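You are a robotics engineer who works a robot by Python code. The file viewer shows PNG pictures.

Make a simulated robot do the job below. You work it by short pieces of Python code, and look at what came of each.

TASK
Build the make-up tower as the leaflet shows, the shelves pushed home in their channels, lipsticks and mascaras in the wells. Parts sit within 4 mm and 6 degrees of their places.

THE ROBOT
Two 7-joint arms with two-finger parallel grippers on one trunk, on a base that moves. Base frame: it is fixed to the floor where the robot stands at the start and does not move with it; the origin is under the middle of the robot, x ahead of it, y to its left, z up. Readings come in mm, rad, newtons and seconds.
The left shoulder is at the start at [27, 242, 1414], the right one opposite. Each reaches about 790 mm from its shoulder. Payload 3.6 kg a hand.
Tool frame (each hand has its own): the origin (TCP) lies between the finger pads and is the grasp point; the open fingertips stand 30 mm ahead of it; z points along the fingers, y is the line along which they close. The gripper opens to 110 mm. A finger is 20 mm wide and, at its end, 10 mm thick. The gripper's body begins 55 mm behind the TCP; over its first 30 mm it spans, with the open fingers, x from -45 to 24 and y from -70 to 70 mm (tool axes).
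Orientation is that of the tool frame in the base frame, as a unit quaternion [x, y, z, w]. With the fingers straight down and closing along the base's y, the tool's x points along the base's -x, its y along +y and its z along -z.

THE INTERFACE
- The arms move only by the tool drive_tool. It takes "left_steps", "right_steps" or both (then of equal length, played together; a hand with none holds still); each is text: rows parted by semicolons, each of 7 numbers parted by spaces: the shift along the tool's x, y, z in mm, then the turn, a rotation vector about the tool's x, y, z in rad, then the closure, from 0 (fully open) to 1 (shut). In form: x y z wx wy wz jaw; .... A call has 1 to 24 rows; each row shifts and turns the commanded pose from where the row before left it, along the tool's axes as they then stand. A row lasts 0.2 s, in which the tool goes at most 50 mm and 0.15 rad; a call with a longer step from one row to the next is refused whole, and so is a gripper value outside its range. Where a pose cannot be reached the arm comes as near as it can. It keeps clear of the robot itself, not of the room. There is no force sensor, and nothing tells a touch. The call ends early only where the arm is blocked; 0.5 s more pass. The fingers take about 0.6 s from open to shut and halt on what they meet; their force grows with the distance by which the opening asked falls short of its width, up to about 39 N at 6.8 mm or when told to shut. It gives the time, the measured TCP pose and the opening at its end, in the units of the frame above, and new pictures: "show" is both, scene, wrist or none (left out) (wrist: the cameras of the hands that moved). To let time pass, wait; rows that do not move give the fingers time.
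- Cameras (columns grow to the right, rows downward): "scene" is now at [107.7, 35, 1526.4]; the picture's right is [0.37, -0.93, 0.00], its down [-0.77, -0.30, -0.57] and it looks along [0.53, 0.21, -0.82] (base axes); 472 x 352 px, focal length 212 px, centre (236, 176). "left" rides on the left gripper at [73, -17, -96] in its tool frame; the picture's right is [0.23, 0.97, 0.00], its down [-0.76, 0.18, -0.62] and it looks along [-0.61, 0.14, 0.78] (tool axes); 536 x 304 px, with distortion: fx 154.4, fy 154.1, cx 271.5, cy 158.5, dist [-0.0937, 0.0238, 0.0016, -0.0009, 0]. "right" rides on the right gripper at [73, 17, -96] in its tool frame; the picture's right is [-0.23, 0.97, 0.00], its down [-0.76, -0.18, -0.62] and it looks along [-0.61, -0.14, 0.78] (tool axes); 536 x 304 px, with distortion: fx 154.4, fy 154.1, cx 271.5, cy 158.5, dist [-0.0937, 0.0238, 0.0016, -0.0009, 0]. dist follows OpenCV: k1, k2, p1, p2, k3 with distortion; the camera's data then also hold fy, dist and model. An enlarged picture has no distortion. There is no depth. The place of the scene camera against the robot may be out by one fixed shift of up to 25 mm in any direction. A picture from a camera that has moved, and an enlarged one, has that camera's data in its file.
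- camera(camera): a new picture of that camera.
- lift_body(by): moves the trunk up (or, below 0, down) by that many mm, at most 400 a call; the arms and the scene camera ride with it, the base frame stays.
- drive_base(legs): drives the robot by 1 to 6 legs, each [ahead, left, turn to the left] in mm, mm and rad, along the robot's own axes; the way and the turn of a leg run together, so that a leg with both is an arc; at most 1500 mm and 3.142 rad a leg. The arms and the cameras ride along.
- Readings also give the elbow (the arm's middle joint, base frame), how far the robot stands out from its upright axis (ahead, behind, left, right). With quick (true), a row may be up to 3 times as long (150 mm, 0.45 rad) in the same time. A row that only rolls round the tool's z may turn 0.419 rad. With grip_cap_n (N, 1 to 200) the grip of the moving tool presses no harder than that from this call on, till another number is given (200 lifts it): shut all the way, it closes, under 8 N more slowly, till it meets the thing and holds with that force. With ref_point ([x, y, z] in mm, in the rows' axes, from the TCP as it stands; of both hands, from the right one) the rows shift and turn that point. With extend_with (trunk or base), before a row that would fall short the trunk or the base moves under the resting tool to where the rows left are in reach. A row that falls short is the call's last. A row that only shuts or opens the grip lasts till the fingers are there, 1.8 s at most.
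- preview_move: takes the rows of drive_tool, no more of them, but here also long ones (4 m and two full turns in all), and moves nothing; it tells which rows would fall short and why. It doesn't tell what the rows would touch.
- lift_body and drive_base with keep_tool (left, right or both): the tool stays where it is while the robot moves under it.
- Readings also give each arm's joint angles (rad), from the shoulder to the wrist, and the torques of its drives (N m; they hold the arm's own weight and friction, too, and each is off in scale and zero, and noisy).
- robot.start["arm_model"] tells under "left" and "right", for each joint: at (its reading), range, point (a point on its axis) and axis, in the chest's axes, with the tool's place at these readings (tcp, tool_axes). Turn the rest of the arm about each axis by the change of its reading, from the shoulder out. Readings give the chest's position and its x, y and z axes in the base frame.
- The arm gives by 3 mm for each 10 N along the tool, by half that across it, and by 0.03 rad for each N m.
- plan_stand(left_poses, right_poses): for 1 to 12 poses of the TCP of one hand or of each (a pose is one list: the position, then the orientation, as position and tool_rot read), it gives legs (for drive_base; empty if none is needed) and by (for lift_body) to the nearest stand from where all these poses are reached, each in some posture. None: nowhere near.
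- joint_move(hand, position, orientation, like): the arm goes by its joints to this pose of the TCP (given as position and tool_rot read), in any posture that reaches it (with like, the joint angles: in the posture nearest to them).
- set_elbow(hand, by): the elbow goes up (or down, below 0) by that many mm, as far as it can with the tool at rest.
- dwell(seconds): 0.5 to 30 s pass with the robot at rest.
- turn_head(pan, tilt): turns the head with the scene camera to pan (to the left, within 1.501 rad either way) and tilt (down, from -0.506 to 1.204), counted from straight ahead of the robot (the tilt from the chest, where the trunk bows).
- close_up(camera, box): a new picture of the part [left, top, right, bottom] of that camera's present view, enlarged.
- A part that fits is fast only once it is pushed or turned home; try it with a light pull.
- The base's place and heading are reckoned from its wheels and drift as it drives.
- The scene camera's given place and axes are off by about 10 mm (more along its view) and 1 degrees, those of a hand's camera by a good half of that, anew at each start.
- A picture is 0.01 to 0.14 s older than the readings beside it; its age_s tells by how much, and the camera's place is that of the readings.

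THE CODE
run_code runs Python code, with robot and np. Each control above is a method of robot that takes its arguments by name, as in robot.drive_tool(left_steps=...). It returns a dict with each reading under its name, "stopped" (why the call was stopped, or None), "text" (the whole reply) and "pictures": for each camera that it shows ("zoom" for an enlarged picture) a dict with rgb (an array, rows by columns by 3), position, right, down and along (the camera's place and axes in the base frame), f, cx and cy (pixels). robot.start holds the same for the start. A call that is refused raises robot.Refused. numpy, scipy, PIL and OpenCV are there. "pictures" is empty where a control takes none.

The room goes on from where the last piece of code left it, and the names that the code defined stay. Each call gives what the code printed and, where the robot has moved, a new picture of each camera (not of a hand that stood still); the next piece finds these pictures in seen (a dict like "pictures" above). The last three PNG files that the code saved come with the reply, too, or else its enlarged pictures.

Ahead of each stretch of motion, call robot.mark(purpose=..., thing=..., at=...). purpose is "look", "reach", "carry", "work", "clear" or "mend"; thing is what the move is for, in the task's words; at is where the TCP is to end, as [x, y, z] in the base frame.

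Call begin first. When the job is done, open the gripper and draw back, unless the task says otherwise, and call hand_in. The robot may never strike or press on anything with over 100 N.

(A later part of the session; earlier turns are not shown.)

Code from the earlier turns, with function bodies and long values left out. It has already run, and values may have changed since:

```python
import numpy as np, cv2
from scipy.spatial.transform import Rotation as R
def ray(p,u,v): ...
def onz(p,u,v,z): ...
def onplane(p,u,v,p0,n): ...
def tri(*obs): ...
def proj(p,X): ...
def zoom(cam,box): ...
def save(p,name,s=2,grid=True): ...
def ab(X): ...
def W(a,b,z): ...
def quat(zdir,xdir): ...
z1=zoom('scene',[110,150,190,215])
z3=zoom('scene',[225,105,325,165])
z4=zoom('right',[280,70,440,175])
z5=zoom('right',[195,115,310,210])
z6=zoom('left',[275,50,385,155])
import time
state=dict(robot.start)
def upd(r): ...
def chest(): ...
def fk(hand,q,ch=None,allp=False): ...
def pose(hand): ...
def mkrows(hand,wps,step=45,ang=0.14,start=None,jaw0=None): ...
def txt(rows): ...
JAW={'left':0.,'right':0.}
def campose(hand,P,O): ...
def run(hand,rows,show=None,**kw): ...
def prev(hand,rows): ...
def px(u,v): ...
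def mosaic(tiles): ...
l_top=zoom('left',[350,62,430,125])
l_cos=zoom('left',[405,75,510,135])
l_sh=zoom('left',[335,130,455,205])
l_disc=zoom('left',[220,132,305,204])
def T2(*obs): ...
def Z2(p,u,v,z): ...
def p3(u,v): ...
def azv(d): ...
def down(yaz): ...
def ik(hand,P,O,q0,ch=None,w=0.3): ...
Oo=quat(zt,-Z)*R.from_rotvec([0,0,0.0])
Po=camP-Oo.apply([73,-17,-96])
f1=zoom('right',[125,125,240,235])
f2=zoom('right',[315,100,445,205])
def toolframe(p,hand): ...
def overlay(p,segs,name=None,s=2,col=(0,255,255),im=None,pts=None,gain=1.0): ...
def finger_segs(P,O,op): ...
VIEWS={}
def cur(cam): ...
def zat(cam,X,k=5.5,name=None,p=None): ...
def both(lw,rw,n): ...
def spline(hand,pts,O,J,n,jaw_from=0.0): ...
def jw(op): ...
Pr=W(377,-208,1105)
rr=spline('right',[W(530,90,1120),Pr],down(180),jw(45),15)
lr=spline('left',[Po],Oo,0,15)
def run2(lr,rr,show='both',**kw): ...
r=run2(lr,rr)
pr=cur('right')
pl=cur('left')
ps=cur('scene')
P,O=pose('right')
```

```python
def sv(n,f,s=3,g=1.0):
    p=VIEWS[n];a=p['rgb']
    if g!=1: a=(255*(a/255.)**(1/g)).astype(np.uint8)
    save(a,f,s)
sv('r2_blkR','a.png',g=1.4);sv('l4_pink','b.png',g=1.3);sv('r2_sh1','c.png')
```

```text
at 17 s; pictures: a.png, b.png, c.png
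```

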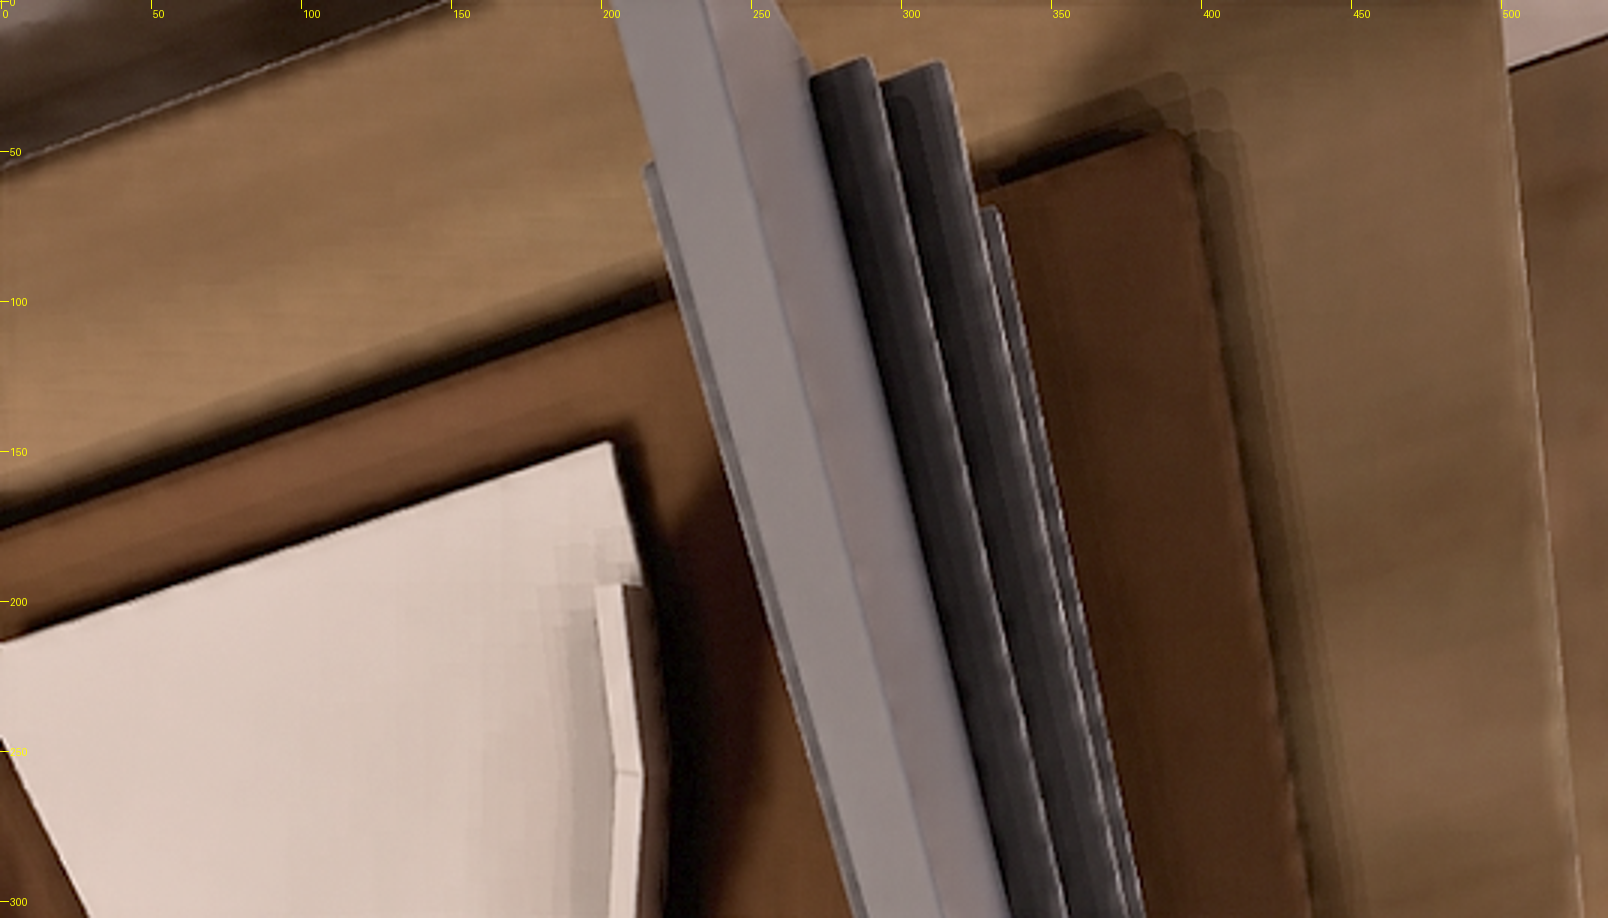

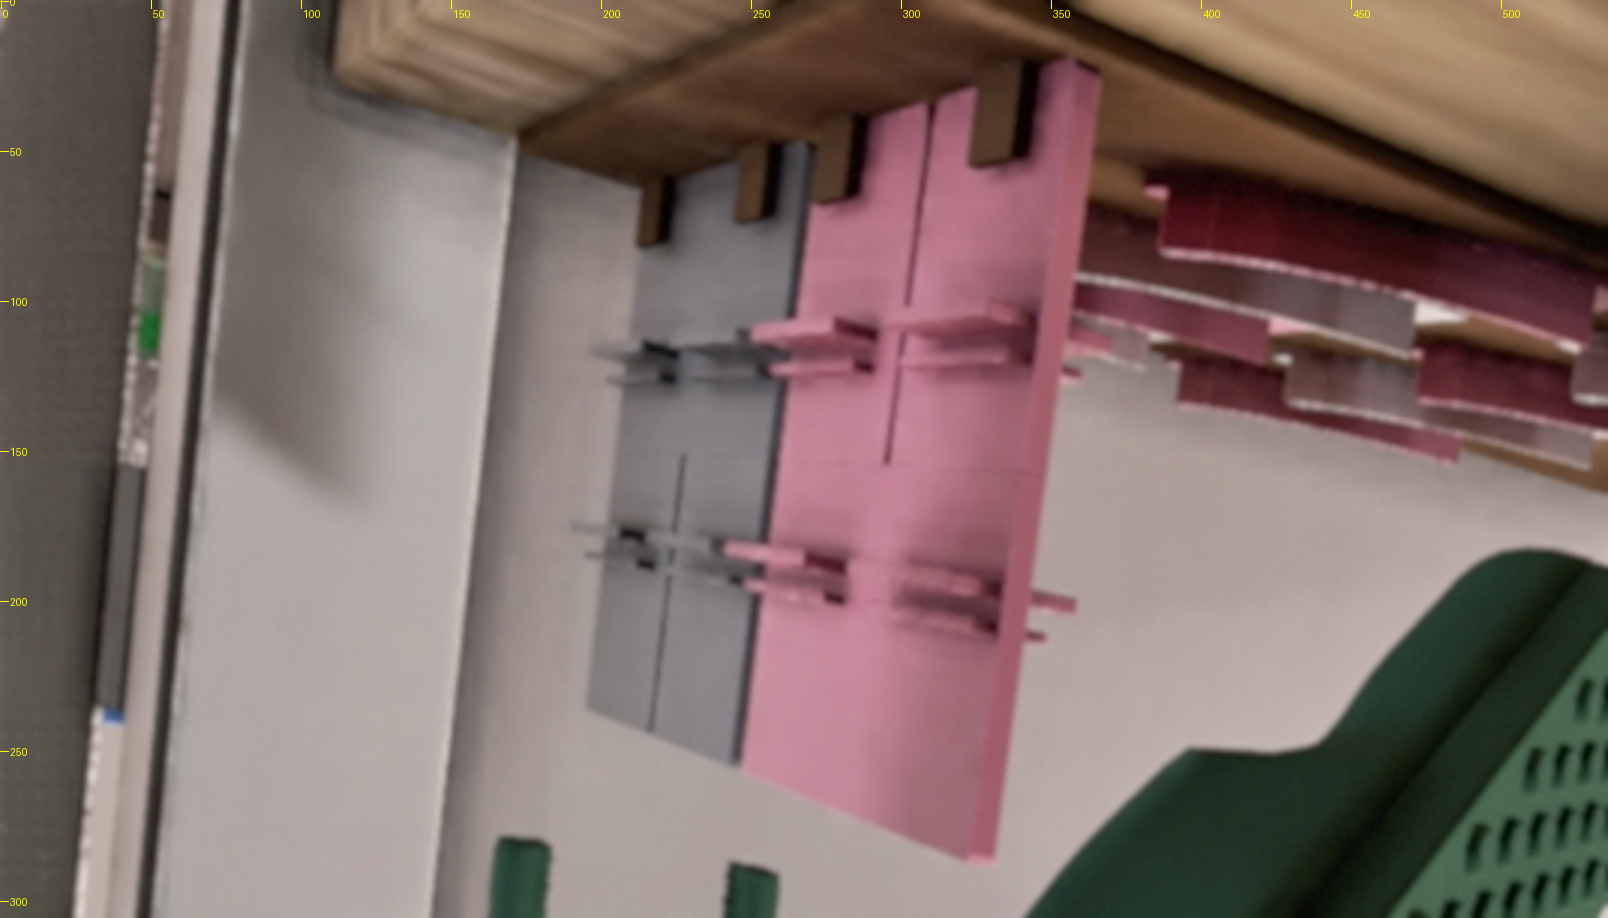

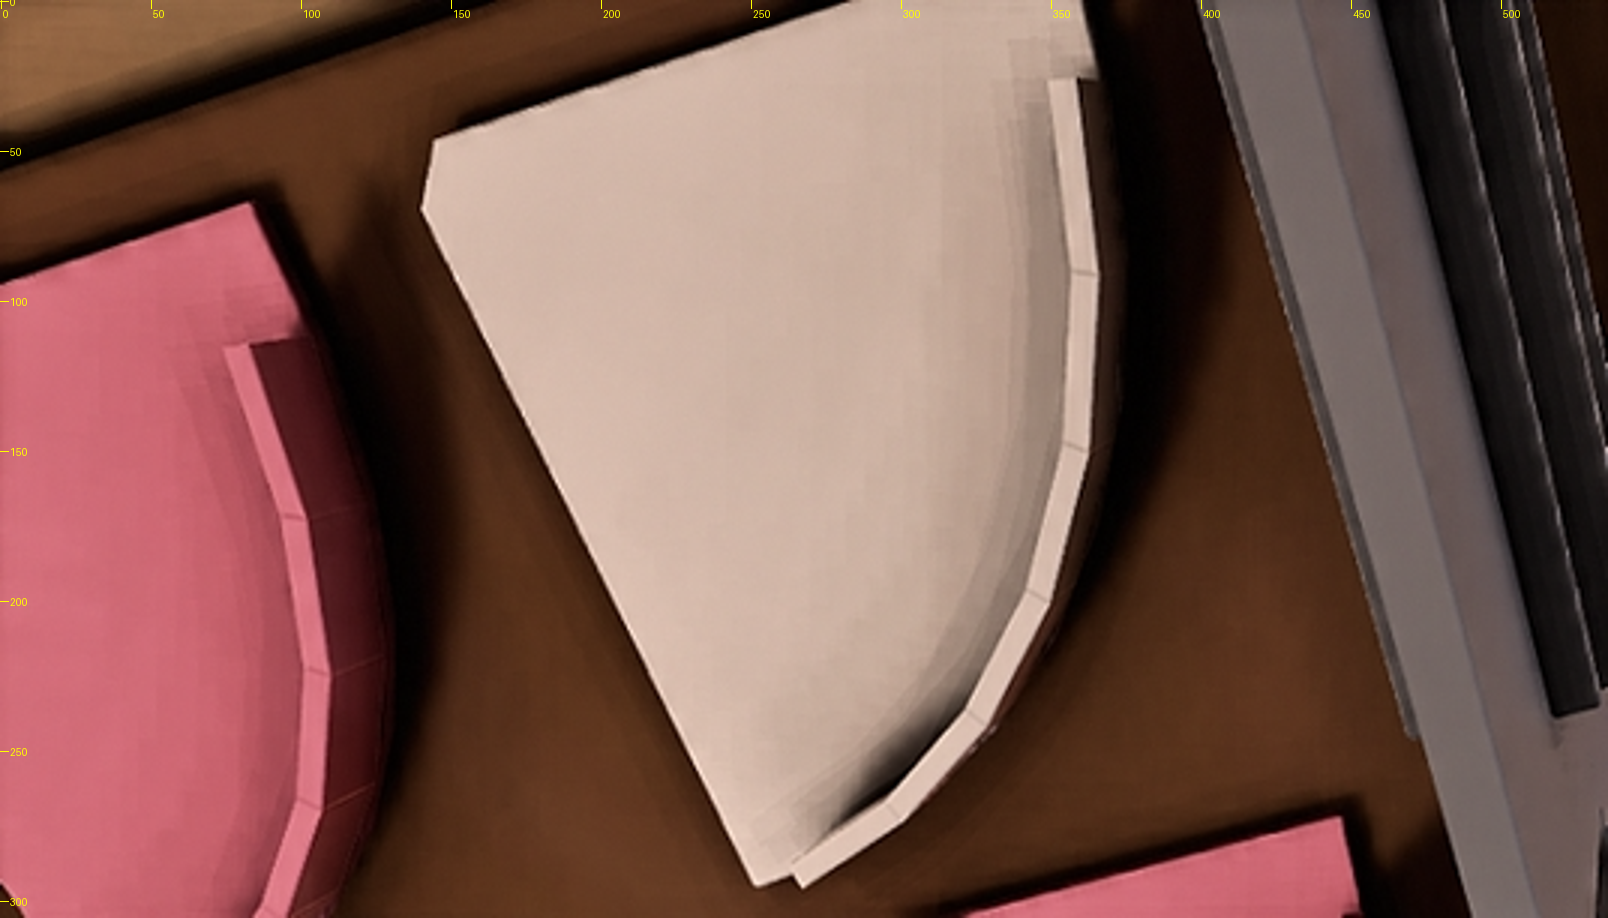

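```python
sv('r0_pinkTL','a.png',g=1.3);sv('r0_blkTR','b.png',g=1.6);sv('s0_pink','c.png',g=1.3)
```

```text
at 17 s; pictures: a.png, b.png, c.png
```

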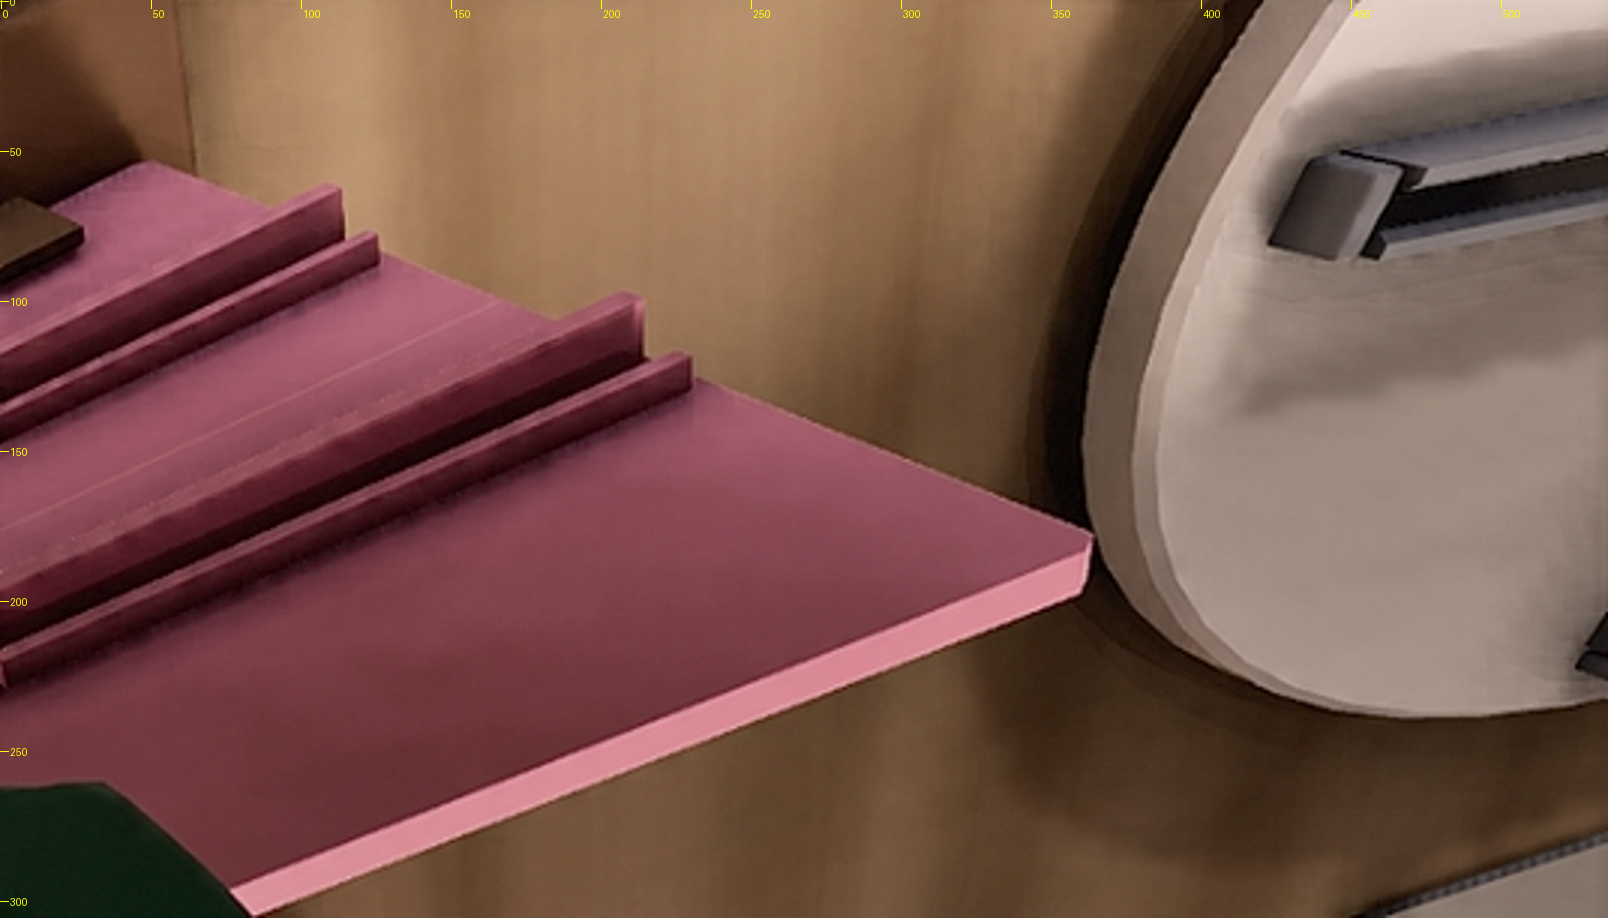

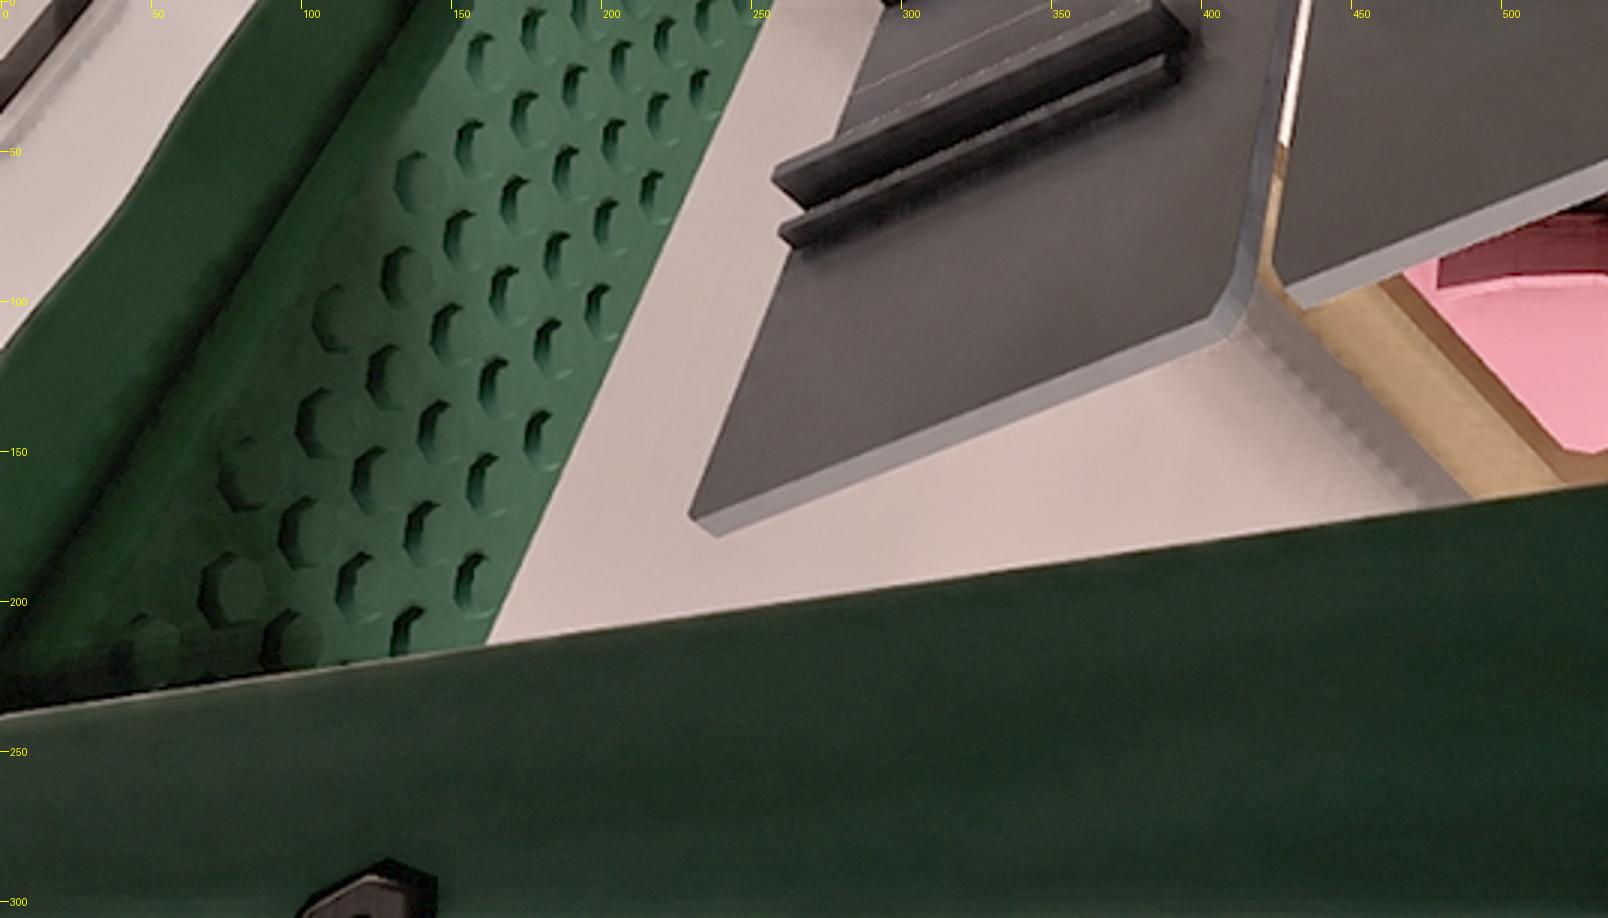

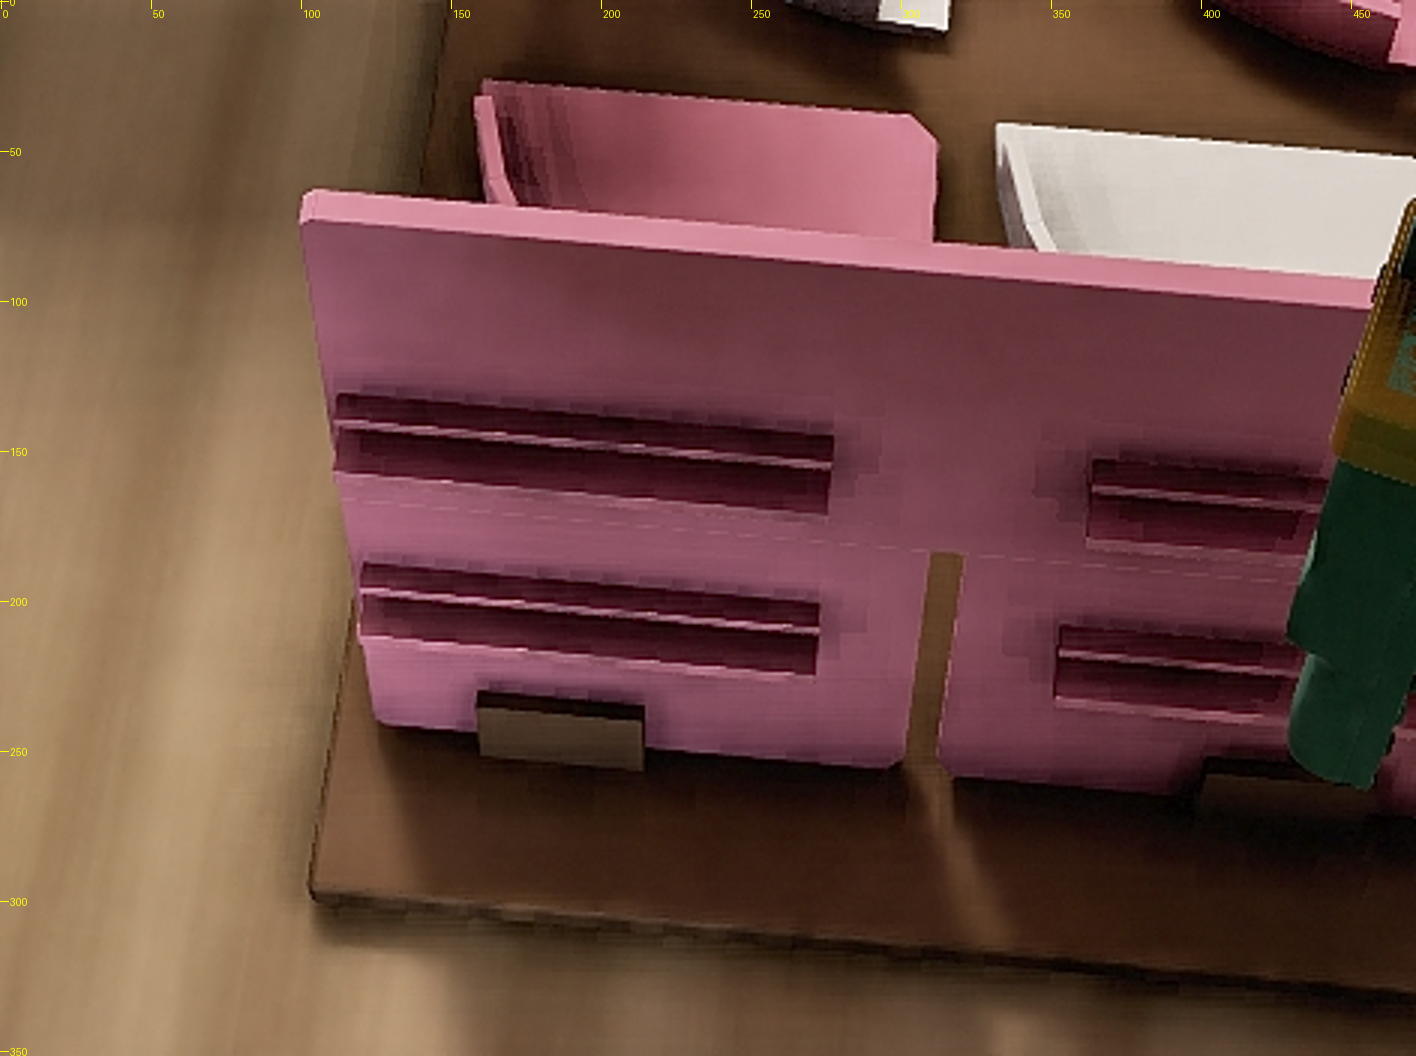

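```python
done=set()
for n_,v in VIEWS.items():
    if v['cam']!='scene' and v['pid'] not in done:
        done.add(v['pid']);P,O=v['tool']
        print(n_,O.inv().apply(v['position']-P).round(2),*[np.round(O.inv().apply(v[k])*1000) for k in('right','down','along')],v['f'],v['cx'],v['cy'])
for i in range(3):
    r=robot.camera(camera='right');p=r['pictures']['right'];print(p['position'],p['along']*1000,list(r.keys()))
r=robot.close_up(camera='right',box=[200,100,300,157]);print(r['text'],{k:v for k,v in r['pictures']['zoom'].items() if k!='rgb'})
print(state['right_tool_rot'],state['right_position'])
```

```text
r0_pinkTL [ 73.9  16.2 -95.8] [-228.  974.   -2.] [-761. -179. -623.] [-607. -141.  782.] 662.5 -393.2 398.1
l1_fA [ 72.49 -18.03 -93.89] [226. 974.  -2.] [-761.  175. -625.] [-608.  143.  781.] 864.1 633.8 310.2
l2_disc [ 73.   -16.13 -96.81] [225. 974.   0.] [-761.  176. -624.] [-608.  140.  782.] 406.1 468.9 460.1
r1_disc [ 73.57  18.33 -94.5 ] [-228.  974.    2.] [-762. -177. -623.] [-606. -143.  782.] 568.3 326.6 190.3
l3_disc [ 73.3  -17.34 -96.48] [228. 974.  -1.] [-762.  178. -623.] [-606.  143.  782.] 899.3 98.8 261.8
r2_blk [ 73.09  17.96 -95.22] [-226.  974.   -3.] [-761. -179. -624.] [-608. -139.  782.] 592.0 281.8 311.5
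l4_disc [ 72.47 -16.73 -95.92] [226. 974.  -0.] [-762.  177. -623.] [-607.  141.  782.] 660.3 315.4 442.0
[ 417.8 -179.1 1199.3] [ -23.7  624.4 -780.8] ['stopped', 'text', 'taken', 'pictures']
[ 417.8 -179.1 1199.3] [ -23.7  624.4 -780.8] ['stopped', 'text', 'taken', 'pictures']
[ 417.8 -179.1 1199.3] [ -23.7  624.4 -780.8] ['stopped', 'text', 'taken', 'pictures']
5.18 times; it has an f, cx and cy of its own {'position': array([ 417.8, -179.1, 1199.3]), 'right': array([-0.999, -0.035,  0.002]), 'down': array([-0.026,  0.78 ,  0.625]), 'along': array([-0.024,  0.624, -0.781]), 'f': 799.8, 'cx': 384.0, 'cy': 314.2, 'age_s': 0.101}
[0.794, -0.608, 0.0, -0.001] [416.2, -103.7, 1104.2]
at 17 s; pictures: 135_zoom.png
```

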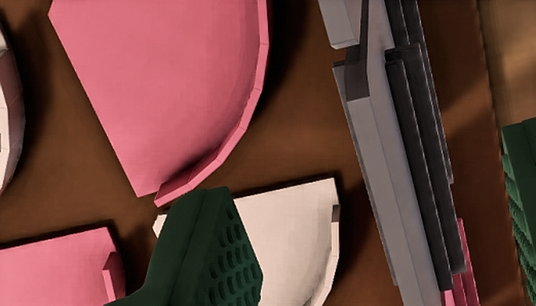

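```python
src=r'''
import numpy as np, cv2
from scipy.spatial.transform import Rotation as R
from scipy.spatial import ConvexHull
from scipy.optimize import least_squares
from PIL import Image, ImageDraw
TH=np.radians(15.0);RT=R.from_rotvec([0,0,TH]).as_matrix()
PAR={};PRI={};OBJ={};VW={};PTS=[];EDG={}
def par(n,v,s=1e3):
    PAR[n]=float(v);PRI[n]=(float(v),s)
def rod(v):
    t=np.sqrt(v[0]**2+v[1]**2+v[2]**2);K=np.array([[0,-v[2],v[1]],[v[2],0,-v[0]],[-v[1],v[0],0]])
    if t<1e-9: return np.eye(3)+K
    return np.eye(3)+np.sin(t)/t*K+(1-np.cos(t))/t**2*K@K
def rz(a): c,s=np.cos(a),np.sin(a);return np.array([[c,-s,0],[s,c,0],[0,0,1.]])
def vec(P,n,ks): return np.array([P.get(n+'.'+k,0.) for k in ks])
XYZ=('x','y','z');RXYZ=('rx','ry','rz')
def mount(cam):
    s=1 if cam=='left' else -1
    M=np.array([[0.227*s,0.974,0],[-0.7615,0.1775*s,-0.6235],[-0.607,0.1415*s,0.782]]).T
    U,_,Vt=np.linalg.svd(M);return np.array([73.,-17.*s,-96.]),U@Vt
MT={c:mount(c) for c in('left','right')}
def addview(name,z):
    v=dict(z);Rc=np.stack([z['right'],z['down'],z['along']],1);U,_,Vt=np.linalg.svd(Rc);v['Rc']=U@Vt;v['tc']=np.array(z['position'],float)
    if 'tools' not in v: v['tools']={z['cam']:z['tool']} if 'tool' in z else {}
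    if 'ops' not in v: v['ops']={z['cam']:z['op']} if 'op' in z else {}
    v['T']={}
    for h,(p,o) in v['tools'].items():
        key='n_%s_%d_%d_%d'%(h,*np.round(p*10))
        Rt=o.as_matrix();tt=np.array(p,float)
        if h==z['cam']:
            R2=v['Rc']@MT[h][1].T;t2=v['tc']-R2@MT[h][0]
            Rt=Rt@rod(0.5*R.from_matrix(Rt.T@R2).as_rotvec());tt=0.6*tt+0.4*t2
            NOM[key]=(Rt,tt)
        elif key not in NOM: NOM[key]=(Rt,tt)
        v['T'][h]=key
        if key+'.x' not in PAR:
            for k in XYZ: par(key+'.'+k,0,0.5)
            for k in RXYZ: par(key+'.'+k,0,1.5)
    if z['cam']=='scene':
        key=z.get('skey') or 'n_s_%d_%d_%d'%tuple(np.round(v['tc']*10));v['skey']=key
        if key not in NOM: NOM[key]=(v['Rc'],v['tc'])
        if key+'.x' not in PAR:
            for k in XYZ: par(key+'.'+k,0,1.0)
            for k in RXYZ: par(key+'.'+k,0,2.0)
    VW[name]=v;return v
NOM={}
def standT(P,v,Rm,t):
    s='st%d'%v['stand']
    if s+'.x' in P:
        Q=rz(P[s+'.rz']/1e3);return Q@Rm,Q@t+vec(P,s,XYZ)
    return Rm,t
def toolT(P,v,h):
    k=v['T'][h];Rt,tt=NOM[k]
    return standT(P,v,rod(vec(P,k,RXYZ)/1e3)@Rt,tt+vec(P,k,XYZ))
def camT(P,v):
    c=v['cam'];dR=rod(vec(P,'c'+c,RXYZ)/1e3);dt=vec(P,'c'+c,XYZ)
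    if c=='scene':
        k=v['skey'];Rc,tc=NOM[k]
        return standT(P,v,rod(vec(P,k,RXYZ)/1e3)@Rc@dR,tc+Rc@dt+rz(v['head'])@vec(P,'sshift',XYZ)+vec(P,k,XYZ))
    Rt,tt=toolT(P,v,c);return Rt@MT[c][1]@dR,tt+Rt@(MT[c][0]+MT[c][1]@dt)
def objT(P,o,v=None):
    d=OBJ[o];n=d.get('pose',o)
    if d['frame'] in('left','right') and d['shape'].startswith('fin'):
        Rt,tt=toolT(P,v,d['frame']);s=d['side'];return Rt@np.diag([1,s,1.]),tt+Rt@np.array([0,s*v['ops'][d['frame']]/2,0])
    Rl=rz(np.radians(P[n+'.yaw']))@rod(np.radians([P.get(n+'.rx',0),P.get(n+'.ry',0),0]));tl=vec(P,n,XYZ)
    if 'zref' in d: tl=tl+np.array([0,0,P[d['zref']]])
    if d['frame']=='world': return RT@Rl,RT@tl
    if d['frame'] in('left','right'):
        Rt,tt=toolT(P,v,d['frame']);Rt=Rt@d['R0'];return Rt@Rl,tt+Rt@tl
    Rp,tp=objT(P,d['frame'],v);return Rp@Rl,tp+Rp@tl
def addobj(o,shape,x,y,z,yaw,frame='world',sig=(50,50,50,20,0,0),**kw):
    OBJ[o]=dict(shape=shape,frame=frame,**kw)
    for k,val,s in zip(('x','y','z','yaw','rx','ry'),(x,y,z,yaw,0,0),sig): par(o+'.'+k,val,s)
def box(x0,x1,y0,y1,z0,z1): return prism([(x0,y0),(x1,y0),(x1,y1),(x0,y1)],z0,z1)
def prism(xy,z0,z1):
    xy=np.array(xy,float);n=len(xy);return np.r_[np.c_[xy,np.full(n,z0)],np.c_[xy,np.full(n,z1)]]
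def ring(n,r0,z0,r1,z1,c=(0,0),ph=0):
    a=ph+np.arange(n)*2*np.pi/n;u=np.c_[np.cos(a),np.sin(a)]
    return np.r_[np.c_[u*r0+c,np.full(n,z0)],np.c_[u*r1+c,np.full(n,z1)]]
def alledges(n,vert=True,bot=True,top=True,skip=()):
    e=[]
    for i in range(n):
        if i in skip: continue
        if bot:e.append((i,(i+1)%n))
        if top:e.append((n+i,n+(i+1)%n))
    if vert: e+=[(i,n+i) for i in range(n)]
    return e
SH={};_C={}
def shape(P,s):
    fn,pre=SH[s];ks=_C.get(('k',s))
    if ks is None: ks=_C[('k',s)]=[k for k in P if k.startswith(pre+'.')]
    key=(s,)+tuple(P[k] for k in ks);r=_C.get(key)
    if r is None:
        class D: pass
        d=D();[setattr(d,k.split('.')[1],P[k]) for k in ks]
        pr=fn(d);V=np.vstack([p for p,e in pr]);off=np.cumsum([0]+[len(p) for p,e in pr])
        Ed=np.array([(a+o,b+o) for (p,e),o in zip(pr,off) for a,b in e],int).reshape(-1,2)
        r=(V,Ed,off,d)
        if len(_C)>3000: _C.clear()
        _C[key]=r
    return r
def pj(v,Rc,tc,X):
    c=(X-tc)@Rc;z=np.maximum(c[:,2],1e-3);return np.stack([c[:,0]/z*v['f']+v['cx'],c[:,1]/z*v['f']+v['cy']],1),c[:,2]
def pt(view,obj,expr,u,v,s=3,sig=1.5):
    PTS.append((view,obj,compile(expr,'e','eval'),(u-(s-1)/2)/s,(v-(s-1)/2)/s,sig,expr))
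def resid_view(P,name,objs=None):
    v=VW[name];Rc,tc=camT(P,v);out=[];OT={}
    for (vn,o,ex,u,w,sg,_) in PV.get(name,()):
        if o not in OT: OT[o]=objT(P,o,v)
        X=np.array(eval(ex,{'np':np},vars(shape(P,OBJ[o]['shape'])[3])),float)
        uv,_z=pj(v,Rc,tc,(OT[o][0]@X+OT[o][1])[None]);out.append((uv[0]-(u,w))/sg)
    for o,(ia,ib,uv,wt) in EDG.get(name,{}).items():
        if o not in OT: OT[o]=objT(P,o,v)
        V=shape(P,OBJ[o]['shape'])[0]
        C=(V@OT[o][0].T+OT[o][1]-tc)@Rc;nrm=np.cross(C[ia],C[ib])
        q=np.c_[(uv[:,0]-v['cx']),(uv[:,1]-v['cy']),np.full(len(uv),v['f'])]
        out.append(wt*np.sum(nrm*q,1)/np.hypot(nrm[:,0],nrm[:,1]))
    return np.concatenate(out) if out else np.zeros(0)
PV={}
class Spy(dict):
    def __init__(s,d): dict.__init__(s,d);s.used=set()
    def __getitem__(s,k): s.used.add(k);return dict.__getitem__(s,k)
    def get(s,k,d=None): s.used.add(k);return dict.get(s,k,d)
def solve(views=None,free=None,iters=8,verbose=True,c=1.5):
    PV.clear()
    for p in PTS: PV.setdefault(p[0],[]).append(p)
    views=[n for n in (views or VW) if n in PV or EDG.get(n)]
    dep={}
    for n in views:
        S=Spy(PAR);resid_view(S,n);dep[n]=S.used
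    ks=sorted(k for k in set().union(*dep.values()) if k in PAR and PRI[k][1]>0 and (free is None or any(k.startswith(f) for f in free)))
    ix={k:i for i,k in enumerate(ks)};sg=np.array([PRI[k][1] for k in ks]);mu=np.array([PRI[k][0] for k in ks])
    for it in range(iters):
        x=np.array([PAR[k] for k in ks]);A=np.diag(1/sg**2);g=(x-mu)/sg**2;st={}
        for n in views:
            r=resid_view(PAR,n);kk=[k for k in dep[n] if k in ix];J=np.zeros((len(r),len(kk)))
            for j,k in enumerate(kk):
                o=PAR[k];PAR[k]=o+1e-3;J[:,j]=(resid_view(PAR,n)-r)/1e-3;PAR[k]=o
            cc=c if (it>=2 or not any(n in PV for n in views)) else 100
            w=1/(1+(r/cc)**2);ii=[ix[k] for k in kk]
            A[np.ix_(ii,ii)]+=J.T@(J*w[:,None]);g[ii]+=J.T@(w*r);st[n]=(len(r),round(float(np.median(abs(r))),2))
        dx=-np.linalg.solve(A,g)
        for k,d in zip(ks,dx): PAR[k]+=d
        if it>=2 and abs(dx).max()<0.01: break
    sd=np.sqrt(np.diag(np.linalg.inv(A)));SD.update(zip(ks,sd))
    if verbose: print(st)
SD={}
def show(*pre):
    for p in pre: print(p,' '.join('%s=%.2f(%.2f)'%(k.split('.')[1],PAR[k],SD.get(k,0)) for k in PAR if k.startswith(p+'.') and PRI[k][1]>0))
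def samples(name,objs,occ=(),step=7):
    v=VW[name];Rc,tc=camT(PAR,v);h,w=v['rgb'].shape[:2];pl=[];S=[]
    for o in list(objs)+list(occ):
        Ro,to=objT(PAR,o,v);V,Ed,off,_=shape(PAR,OBJ[o]['shape']);X=V@Ro.T+to
        for a,b in zip(off[:-1],off[1:]):
            try: pl.append(np.unique(ConvexHull(X[a:b]).equations.round(6),axis=0))
            except Exception: pass
        if o not in objs: continue
        uv,z=pj(v,Rc,tc,X)
        for ei,(a,b) in enumerate(Ed):
            if min(z[a],z[b])<5: continue
            d=uv[b]-uv[a];Ln=np.hypot(*d)
            if Ln<4: continue
            m=min(3.5,Ln/2);n=int(max(1,min(400,(Ln-2*m)//step+1)))
            s=(m+(Ln-2*m)*(np.arange(n)+.5)/n)/Ln;q=uv[a]+s[:,None]*d
            ok=(q[:,0]>4)&(q[:,0]<w-5)&(q[:,1]>4)&(q[:,1]<h-5)
            t=(s/z[b])/((1-s)/z[a]+s/z[b])
            for k in np.where(ok)[0]: S.append((o,a,b,*q[k],*(d/Ln),*(X[a]+t[k]*(X[b]-X[a]))))
    if not S: return [],np.zeros((0,9))
    O=np.array([s[0] for s in S]);A=np.array([s[1:] for s in S]);X=A[:,6:9];D=X-tc;vis=np.ones(len(A),bool)
    for E in pl:
        num=-(E[:,:3]@tc+E[:,3]+0.06);den=D@E[:,:3].T
        with np.errstate(divide='ignore',invalid='ignore'): t=num[None]/den
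        t0=np.where(den<0,t,0).max(1);t1=np.minimum(np.where(den>0,t,1).min(1),1)
        vis&=~(np.maximum(t0,0)<t1)
    return O[vis],A[vis]
def profile(v,q,d,rng):
    im=v.get('_im')
    if im is None: im=v['_im']=np.sqrt(v['rgb'].astype(np.float32)/255)*255
    nrm=np.c_[-d[:,1],d[:,0]];s=np.arange(-rng-2,rng+2.01,0.5);acc=0
    for t in(-2,-1,0,1,2):
        p=q[:,None,:]+s[None,:,None]*nrm[:,None,:]+t*d[:,None,:]
        acc=acc+cv2.remap(im,p[...,0].astype(np.float32),p[...,1].astype(np.float32),cv2.INTER_LINEAR,borderMode=cv2.BORDER_REPLICATE)/5
    k=3 if v['cam']=='left' else 2
    g=np.linalg.norm(acc[:,2*k:]-acc[:,:-2*k],axis=2)/k*(1.5 if k==3 else 1)
    return s[k:-k],g,nrm
def extract(name,objs,occ=(),rng=3,thr=7,shift=None,sig=1.0,keep=False):
    v=VW[name];O,A=samples(name,objs,occ)
    if not keep: EDG[name]={}
    if len(A)==0: return
    q=A[:,2:4].copy();d=A[:,4:6]
    if shift:
        gr=cv2.GaussianBlur(np.sqrt(v['rgb'].astype(np.float32)/255)*255,(0,0),1.0);gx=cv2.Sobel(gr,cv2.CV_32F,1,0)/8;gy=cv2.Sobel(gr,cv2.CV_32F,0,1)/8
        h,w=gx.shape[:2];best=(-1,)
        for du in range(-shift,shift+1):
            for dv in range(-shift,shift+1):
                x=np.clip(np.round(q[:,0]+du).astype(int),0,w-1);y=np.clip(np.round(q[:,1]+dv).astype(int),0,h-1)
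                sc=np.minimum(np.linalg.norm(-gx[y,x]*d[:,1:2]+gy[y,x]*d[:,0:1],axis=1),15).sum()
                if sc>best[0]: best=(sc,du,dv)
        q=q+best[1:];print(name,'shift',best[1:],end='; ')
    df=q[None]-q[:,None];al=np.abs(np.einsum('ijk,ik->ij',df,d));ac=np.abs(df[...,1]*d[:,None,0]-df[...,0]*d[:,None,1]);pa=np.abs(d@d.T)>0.9
    near=np.where(pa&(al<5)&(ac>0.5),ac,99).min(1)
    s,g,nrm=profile(v,q,d,rng)
    pk=np.zeros_like(g,bool);pk[:,1:-1]=(g[:,1:-1]>=g[:,:-2])&(g[:,1:-1]>g[:,2:]);pk&=(abs(s)[None]<=np.minimum(rng,near/2+0.5)[:,None])
    sc=np.where(pk,g*np.exp(-0.5*(s/rng)**2)[None],0);j=sc.argmax(1);i=np.arange(len(j));j=np.clip(j,1,len(s)-2)
    ok=pk[i,j]&(g[i,j]>thr)&(near>(4 if v['cam']=='left' else 2.5))
    den=g[i,j-1]-2*g[i,j]+g[i,j+1];off=s[j]+0.25*np.clip((g[i,j-1]-g[i,j+1])/np.where(abs(den)>1e-6,den,-1),-2,2)
    uv=q+off[:,None]*nrm;wt=np.clip(g[i,j]/25,0.4,1)/sig
    for o in objs:
        m=ok&(O==o)
        if m.any(): EDG[name][o]=(A[m,0].astype(int),A[m,1].astype(int),uv[m],wt[m])
def draw(name,objs,fn=None,s=2,occ=(),g=1.3,pts=True):
    v=VW[name];im=Image.fromarray((255*(v['rgb']/255.)**(1/g)).astype(np.uint8));im=im.resize((im.size[0]*s,im.size[1]*s),Image.BICUBIC);dr=ImageDraw.Draw(im)
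    O,A=samples(name,objs,occ,step=4)
    for a in A:
        p=a[2:4]*s+(s-1)/2;d=a[4:6]*s*0.9;dr.line([tuple(p-d),tuple(p+d)],fill=(0,255,255))
    if pts:
        for o,e in EDG.get(name,{}).items():
            for p in e[2]*s+(s-1)/2: dr.point(tuple(p),fill=(255,255,0))
    if fn: im.save(fn)
    return im
def sheet(ims,fn,cols=2):
    w=max(i.size[0] for i in ims);h=max(i.size[1] for i in ims);rows=-(-len(ims)//cols);o=Image.new('RGB',(w*cols,h*rows))
    for k,i in enumerate(ims): o.paste(i,((k%cols)*w,(k//cols)*h))
    o.save(fn)
'''
open('fit.py','w').write(src);exec(src)
for c,st,sr in(('left',5,10),('right',5,10),('scene',10,17)):
    for k in XYZ: par('c%s.%s'%(c,k),0,st*(1.5 if k=='z' else 1))
    for k in RXYZ: par('c%s.%s'%(c,k),0,sr)
for k in XYZ: par('sshift.'+k,0,14)
par('st0.x',0,8);par('st0.y',0,8);par('st0.rz',0,20)
# shapes
for k,v,s in [('w',100,5),('h',180,8),('t',5,1),('c',2,1),('s',3,.7),('sc',6,2),('xi',20,4),('xo',98,4),('z1',58,8),('z2',120,8),('tl',3,1),('pl',12,3),('pu',6,2),('g',5,1.5),('tu',2,1)]: par('P.'+k,v,s)
def panel(d,black):
    pr=[];h2=d.t/2
    def xz(poly): a=prism(poly,-h2,h2);return a[:,[0,2,1]]
    for m in(1,-1):
        if black: poly=[(0,0),(d.w-d.c,0),(d.w,d.c),(d.w,d.h/2),(0,d.h/2)];p2=[(d.s,d.h/2),(d.w,d.h/2),(d.w,d.h),(d.sc,d.h),(d.s,d.h-(d.sc-d.s))]
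        else: poly=[(0,d.h),(d.w-d.c,d.h),(d.w,d.h-d.c),(d.w,d.h/2),(0,d.h/2)];p2=[(d.s,d.h/2),(d.w,d.h/2),(d.w,0),(d.sc,0),(d.s,d.sc-d.s)]
        pr.append((xz([(m*x,z) for x,z in poly]),alledges(5,False,skip=(1,3,4))+[(1,6)]))
        pr.append((xz([(m*x,z) for x,z in p2]),alledges(5,False,skip=(0,))+[(2,7),(3,8)]))
        for f in(1,-1):
            for z in(d.z1,d.z2):
                pr.append((box(m*d.xi,m*d.xo,f*h2,f*(h2+d.pl),z-d.tl,z),alledges(4)))
                pr.append((box(m*d.xi,m*d.xo,f*h2,f*(h2+d.pu),z+d.g,z+d.g+d.tu),alledges(4)))
    return pr
SH['pink']=(lambda d:panel(d,0),'P');SH['black']=(lambda d:panel(d,1),'P')
for k,v,s in [('ri',32,4),('ro',105,4),('rb',100.5,3),('hw',7,1.5),('hh',14,3),('hb',13,3),('g',3,1),('R',116,4),('cb',2,1),('th',12,3)]: par('D.'+k,v,s)
def discf(d):
    pr=[(ring(48,d.R+d.cb,-d.cb,d.R,0),alledges(48,False)),(ring(48,d.R+d.cb,-d.th,d.R+d.cb,-d.cb),[])]
    for k in range(4):
        Q=rz(k*np.pi/2)
        for m in(1,-1): pr.append((box(d.ri,d.rb,m*d.g,m*d.hw,0,d.hh)@Q.T,[(2,3),(6,7),(3,7),(0,3),(0,4)]))
        pr.append((box(d.rb,d.ro,-d.hw,d.hw,0,d.hb)@Q.T,[(1,2),(5,6),(1,5),(2,6)]))
    return pr
SH['disc']=(discf,'D')
for k,v,s in [('L',97,4),('c',6,2),('ft',3,1),('o',0,3),('R',97,4),('rt',3,1),('a0',9,3),('hr',19,3)]: par('S.'+k,v,s)
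def rimv(d,i,r): a=np.radians(d.a0+(90-2*d.a0)*i/6);return (d.o+r*np.cos(a),d.o+r*np.sin(a))
def shelff(d):
    poly=[(d.c,0),(d.L,0)]+[rimv(d,i,d.R) for i in range(7)]+[(0,d.L),(0,d.c)]
    pr=[(prism(poly,0,d.ft),alledges(11,False,skip=(1,2,3,4,5,6,7,8)))]
    for i in range(6):
        pr.append((prism([rimv(d,i,d.R),rimv(d,i+1,d.R),rimv(d,i+1,d.R-d.rt),rimv(d,i,d.R-d.rt)],d.ft,d.hr),[(4,5),(6,7)]+([(0,4),(3,7)] if i==0 else [])+([(1,5),(2,6)] if i==5 else [])))
    return pr
SH['shelf']=(shelff,'S')
for k,v,s in [('w',10,.3),('e',0,.8),('z',30,.3),('w2',10,1)]: par('F.'+k,v,s)
def finf(d):
    a=np.array([[-d.w2,d.e,-40],[d.w2,d.e,-40],[d.w2,d.e+13,-40],[-d.w2,d.e+13,-40],[-d.w,d.e,d.z],[d.w,d.e,d.z],[d.w,d.e+9,d.z],[-d.w,d.e+9,d.z]])
    return [(a,[(4,5),(0,4),(1,5)]),(box(-11,11,0,16,-55,8),[])]
SH['fin']=(finf,'F')
SH['body']=(lambda d:[(box(-24,24,-57,57,-110,-55),[]),(box(-45,0,-20,20,-110,-55),[]),(ring(12,46,-240,46,-105),[]),(box(62,100,-20,38,-125,-98),[])],'F')
for h in('left','right'):
    for s_,n_ in((-1,'A'),(1,'B')): OBJ[h[0]+'f'+n_]=dict(shape='fin',frame=h,side=s_)
    addobj(h[0]+'body','body',0,0,0,0,frame=h,sig=(0,)*6,R0=np.eye(3))
par('mat.z',850,20)
addobj('disc','disc',494,363,868,-15.4)
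addobj('pink','pink',378,5,0,90,sig=(50,50,0,5,1,0),zref='mat.z');addobj('black','black',378,-208,0,90,sig=(50,50,0,5,1,0),zref='mat.z')
for i in range(4):
    addobj('n%d'%i,'shelf',510,-5-110*i,0,90,sig=(30,30,0,3,0,0),zref='mat.z');addobj('f%d'%i,'shelf',628,-5-110*i,0,90,sig=(30,30,0,3,0,0),zref='mat.z')
for n_,v in VIEWS.items(): addview(n_,v)
def old(name,z,cam,tool=None,op=110):
    z=dict(z,cam=cam,head=0.,stand=0)
    if tool: z['tool']=tool;z['op']=op
    addview(name,z)
tl0=(np.array(robot.start['left_position']),R.from_quat(robot.start['left_tool_rot']));tl1=VIEWS['l1_fA']['tool'];tr0=VIEWS['r0_fA']['tool']
old('z1',z1,'scene');old('z3',z3,'scene');old('z6',z6,'left',tl0);old('l_disc',l_disc,'left',tl1);old('l_sh',l_sh,'left',tl1);old('l_top',l_top,'left',tl1);old('l_cos',l_cos,'left',tl1)
old('f1',f1,'right',tr0);old('f2',f2,'right',tr0);old('z4',z4,'right',tr0);old('z5',z5,'right',tr0)
def dp(view,k,e,u,v,s=3,sig=1.5):
    x,y,z=e.split(',');ex=[(x,y),('-(%s)'%y,x),('-(%s)'%x,'-(%s)'%y),(y,'-(%s)'%x)][k];pt(view,'disc','(%s,%s,%s)'%(*ex,z),u,v,s,sig)
PTS.clear()
for a in [(0,'ri,hw,0',724,296),(0,'ri,-hw,0',790,297),(1,'ri,hw,0',552,470),(1,'ri,hw,hh',540,433),(1,'ro,hw,0',226,460),(1,'ro,hw,hb',210,437),(1,'ro,-hw,hb',228,378),(2,'ri,-hw,hh',647,576),(2,'ri,hw,hh',715,577),(2,'ri,hw,0',727,605),(2,'ro,-hw,0',586,951),(2,'ro,hw,0',656,953),(2,'ro,-hw,hb',573,929),(3,'ri,-hw,0',884,477),(3,'ri,hw,hh',887,396),(3,'ro,-hw,0',1217,488),(3,'ro,hw,hb',1221,406)]: dp('s1_disc',*a)
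for a in [(2,'ro,hw,0',467,241),(2,'ro,-hw,0',540,241),(2,'ro,hw,hb',455,316),(2,'ri,-hw,0',760,435),(2,'ri,-hw,hh',745,512),(1,'ri,hw,0',962,507),(1,'ri,hw,hh',953,583),(1,'ro,hw,0',1328,536),(3,'ri,-hw,0',641,485),(3,'ro,-hw,0',359,464),(0,'ri,-hw,0',853,568),(0,'ri,-hw,hh',843,630),(0,'ri,hw,0',909,573)]: dp('l4_disc',*a)
for a in [(2,'ro,hw,0',617,75),(2,'ro,-hw,0',655,89),(2,'ri,hw,hh',530,251),(2,'ri,-hw,hh',567,270),(3,'ri,-hw,0',432,263),(3,'ri,hw,hh',416,309),(3,'ro,-hw,0',246,186),(1,'ri,hw,0',603,335),(1,'ro,hw,0',755,398),(0,'ri,-hw,0',461,370),(0,'ri,hw,0',493,381)]: dp('r1_disc',*a,2)
for a in [(2,'ro,hw,0',297,586),(2,'ri,hw,0',434,411),(3,'ri,-hw,0',555,370),(3,'ro,-hw,0',740,439),(1,'ri,hw,0',381,303),(0,'ri,-hw,0',557,247)]: dp('z1',*a,2)
for k,u,v in[(0,612,122),(2,457,543),(1,283,268),(3,760,420)]: dp('l_disc',k,'ro-2,0,hb',u,v,2,3)
for k,u,v in[(2,652,125),(0,430,560),(3,308,322),(1,725,430)]: dp('z6',k,'ro-2,0,hb',u,v,2,3)
dp('r0_pinkTL',3,'ro,-hw,0',1311,158);dp('r0_pinkTL',3,'ro,hw,0',1268,243);dp('r0_pinkTL',3,'ro,hw,hb',1337,260)
for e,u,v in[('w-c,t/2,h',1085,551),('w-c,-t/2,h',1082,593),('w,t/2,h-c',1093,535),('w,t/2,0',152,158),('xo,t/2+pl,z1-tl',330,184),('xo,t/2+pl,z1',341,189),('xo,t/2+pu,z1+g+tu',377,237),('xo,t/2,z1+g+tu',380,265),('xo,t/2+pl,z2-tl',626,292),('xo,t/2+pl,z2',643,300),('xo,t/2+pu,z2+g+tu',691,356),('xo,t/2,z2+g+tu',692,388)]: pt('r0_pinkTL','pink',e,u,v)
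for e,u,v in[('w-c,-t/2,h',315,189),('w,t/2,0',378,722),('xo,t/2,z2+g+tu',337,393),('xi,t/2,z2+g+tu',834,436),('xi,t/2+pl,z2',827,514),('xi,t/2,z1+g+tu',819,603),('xi,t/2+pl,z1',815,675),('-xi,t/2,z2+g+tu',1093,460),('-xi,t/2+pl,z2',1086,538),('-xi,t/2,z1+g+tu',1060,625),('-xi,t/2+pl,z1',1053,697)]: pt('s0_pink','pink',e,u,v)
for o,e,u,v in[('n0','L,0,ft',483,79),('n0','c,0,ft',908,115),('n0','0,c,ft',938,141),('n1','L,0,ft',996,124)]: pt('s0_pink',o,e,u,v)
for o,e,u,v in[('pink','w-c,-t/2,h',993,862),('pink','w,t/2,0',1068,58),('pink','w,-t/2,0',1100,72),('pink','-w,t/2,h',742,770),('black','-w,t/2,h',587,708),('black','w,t/2,h',731,765)]: pt('l4_pink',o,e,u,v)
for e,u,v in[('-w,t/2,h',689,515),('-w,-t/2,h',716,537),('-sc,t/2,h',1209,316),('-sc,-t/2,h',1230,338),('sc,t/2,h',1285,291),('sc,-t/2,h',1304,309)]: pt('r0_blkTR','black',e,u,v)
for o,e,u,v in[('black','sc,-t/2,h',744,154),('black','sc,t/2,h',790,146),('black','w,-t/2,h',918,776),('black','w,t/2,h',955,772),('black','-sc,-t/2,h',722,48),('n1','0,L,ft',717,311),('n0','0,L,ft',822,646),('n2','L,0,ft',319,349),('f1','0,L,ft',257,409),('f1','L,0,ft',97,747),('rfA','w,e,z',500,328),('rfA','-w,e,z',575,512),('rfB','w,e,z',1058,210)]: pt('r2_f',o,e,u,v)
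for o,e,u,v in[('n3','0,c,ft',434,141),('n3','c,0,ft',421,208),('n3','L,0,ft',756,886),('f3','0,L,ft',250,202),('n2','0,L,ft',1340,817)]: pt('r2_sh1',o,e,u,v)
for i,(uo,ui) in enumerate(zip([(1077,78),(1098,274),(1089,451),(1050,602),(987,727),(905,823),(803,888)],[(1049,81),(1071,270),(1062,442),(1027,590),(967,711),(887,805),(789,868)])):
    an='np.radians(a0+(90-2*a0)*%d/6)'%(6-i)
    pt('r2_sh1','n3','o+R*np.cos(%s),o+R*np.sin(%s),hr'%(an,an),*uo);pt('r2_sh1','n3','o+(R-rt)*np.cos(%s),o+(R-rt)*np.sin(%s),hr'%(an,an),*ui)
pt('r2_blkR','n3','0,L,ft',610,441)
pt('f1','rfA','w,e,z',1043,147);pt('f1','rfA','-w,e,z',1113,267);pt('f2','rfB','w,e,z',367,163);pt('f2','rfB','-w,e,z',364,320)
for o,e,u,v in[('f1','L,0,ft',311,105),('f1','c,0,ft',505,117),('f2','L,0,ft',540,119),('f2','c,0,ft',731,129),('f3','L,0,ft',767,133),('f3','c,0,ft',955,144),('n2','L,0,ft',440,343),('n2','c,0,ft',616,352),('f0','L,0,ft',76,92),('f0','c,0,ft',274,102)]: pt('l_sh',o,e,u,v,2)
for o,e,u,v in[('f1','L,0,ft',265,600),('f1','c,0,ft',479,617),('f0','L,0,ft',12,582),('f0','c,0,ft',224,596)]: pt('z3',o,e,u,v,2)
t0=time.time();solve(iters=12);print(time.time()-t0)
show('cright','cleft','cscene','sshift','st0','P','D','S','F','mat','disc','pink','black','n0','n1','n2','n3','f0','f1','f2','f3')
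```

```text
{'r0_pinkTL': (30, 0.27), 'r0_blkTR': (12, 0.33), 's0_pink': (30, 0.12), 'r1_disc': (22, 0.27), 's1_disc': (34, 0.19), 'r2_blkR': (2, 0.12), 'r2_f': (26, 0.19), 'r2_sh1': (38, 0.2), 'l4_disc': (26, 0.21), 'l4_pink': (12, 0.24), 'z1': (12, 0.11), 'z3': (8, 0.2), 'z6': (8, 0.19), 'l_disc': (8, 0.53), 'l_sh': (20, 0.1), 'f1': (4, 0.34), 'f2': (4, 0.18)}
0.965979814529419
cright x=1.03(0.43) y=-1.40(0.49) z=7.01(1.04) rx=-1.01(2.65) ry=4.72(2.52) rz=3.39(1.86)
cleft x=-1.53(1.27) y=-2.09(1.75) z=3.69(1.27) rx=0.36(3.18) ry=-9.57(2.06) rz=-5.55(1.90)
cscene x=-3.92(3.36) y=10.07(6.13) z=0.77(7.79) rx=7.81(4.25) ry=9.30(4.03) rz=-1.18(3.19)
sshift x=-5.01(2.29) y=4.33(2.54) z=-12.24(9.41)
st0 x=-2.66(0.98) y=-2.94(1.40) rz=-10.82(2.34)
P w=98.55(0.49) h=178.19(0.81) t=4.95(0.30) c=1.52(0.42) s=3.00(0.70) sc=5.80(0.23) xi=20.02(0.27) xo=96.61(0.62) z1=58.25(1.20) z2=118.05(1.10) tl=2.99(0.61) pl=9.38(0.43) pu=4.40(0.56) g=5.62(0.94) tu=2.28(0.85)
D ri=34.99(0.24) ro=104.25(0.35) rb=100.50(3.00) hw=6.58(0.15) hh=13.25(0.49) hb=11.08(0.50) g=3.00(1.00) R=116.00(4.00) cb=2.00(1.00) th=12.00(3.00)
S L=93.18(0.43) c=5.70(0.38) ft=2.66(0.83) o=-1.10(1.22) R=94.49(1.59) rt=3.27(0.29) a0=9.43(0.62) hr=18.91(1.40)
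F w=9.68(0.18) e=0.88(0.32) z=29.96(0.30) w2=10.00(1.00)
mat z=859.51(1.08)
disc x=494.58(0.96) y=354.34(0.81) z=872.95(1.00) yaw=-16.49(0.17)
pink x=375.77(0.95) y=-3.21(1.09) yaw=90.31(0.28) rx=-0.12(0.22)
black x=376.97(3.13) y=-218.19(0.76) yaw=90.13(0.25) rx=0.01(0.99)
n0 x=512.24(1.18) y=2.41(1.23) yaw=90.45(0.71)
n1 x=513.07(1.24) y=-102.20(1.42) yaw=90.77(0.76)
n2 x=513.77(1.08) y=-207.94(1.27) yaw=90.43(0.47)
n3 x=514.08(1.01) y=-312.56(1.22) yaw=90.46(0.22)
f0 x=627.86(1.50) y=2.82(1.27) yaw=90.97(0.92)
f1 x=627.75(1.26) y=-102.58(1.26) yaw=90.20(0.52)
f2 x=628.78(1.84) y=-206.80(1.71) yaw=90.64(1.11)
f3 x=628.52(1.37) y=-311.76(1.62) yaw=90.38(0.66)
at 17 s; pictures: none, as the robot has not moved
```

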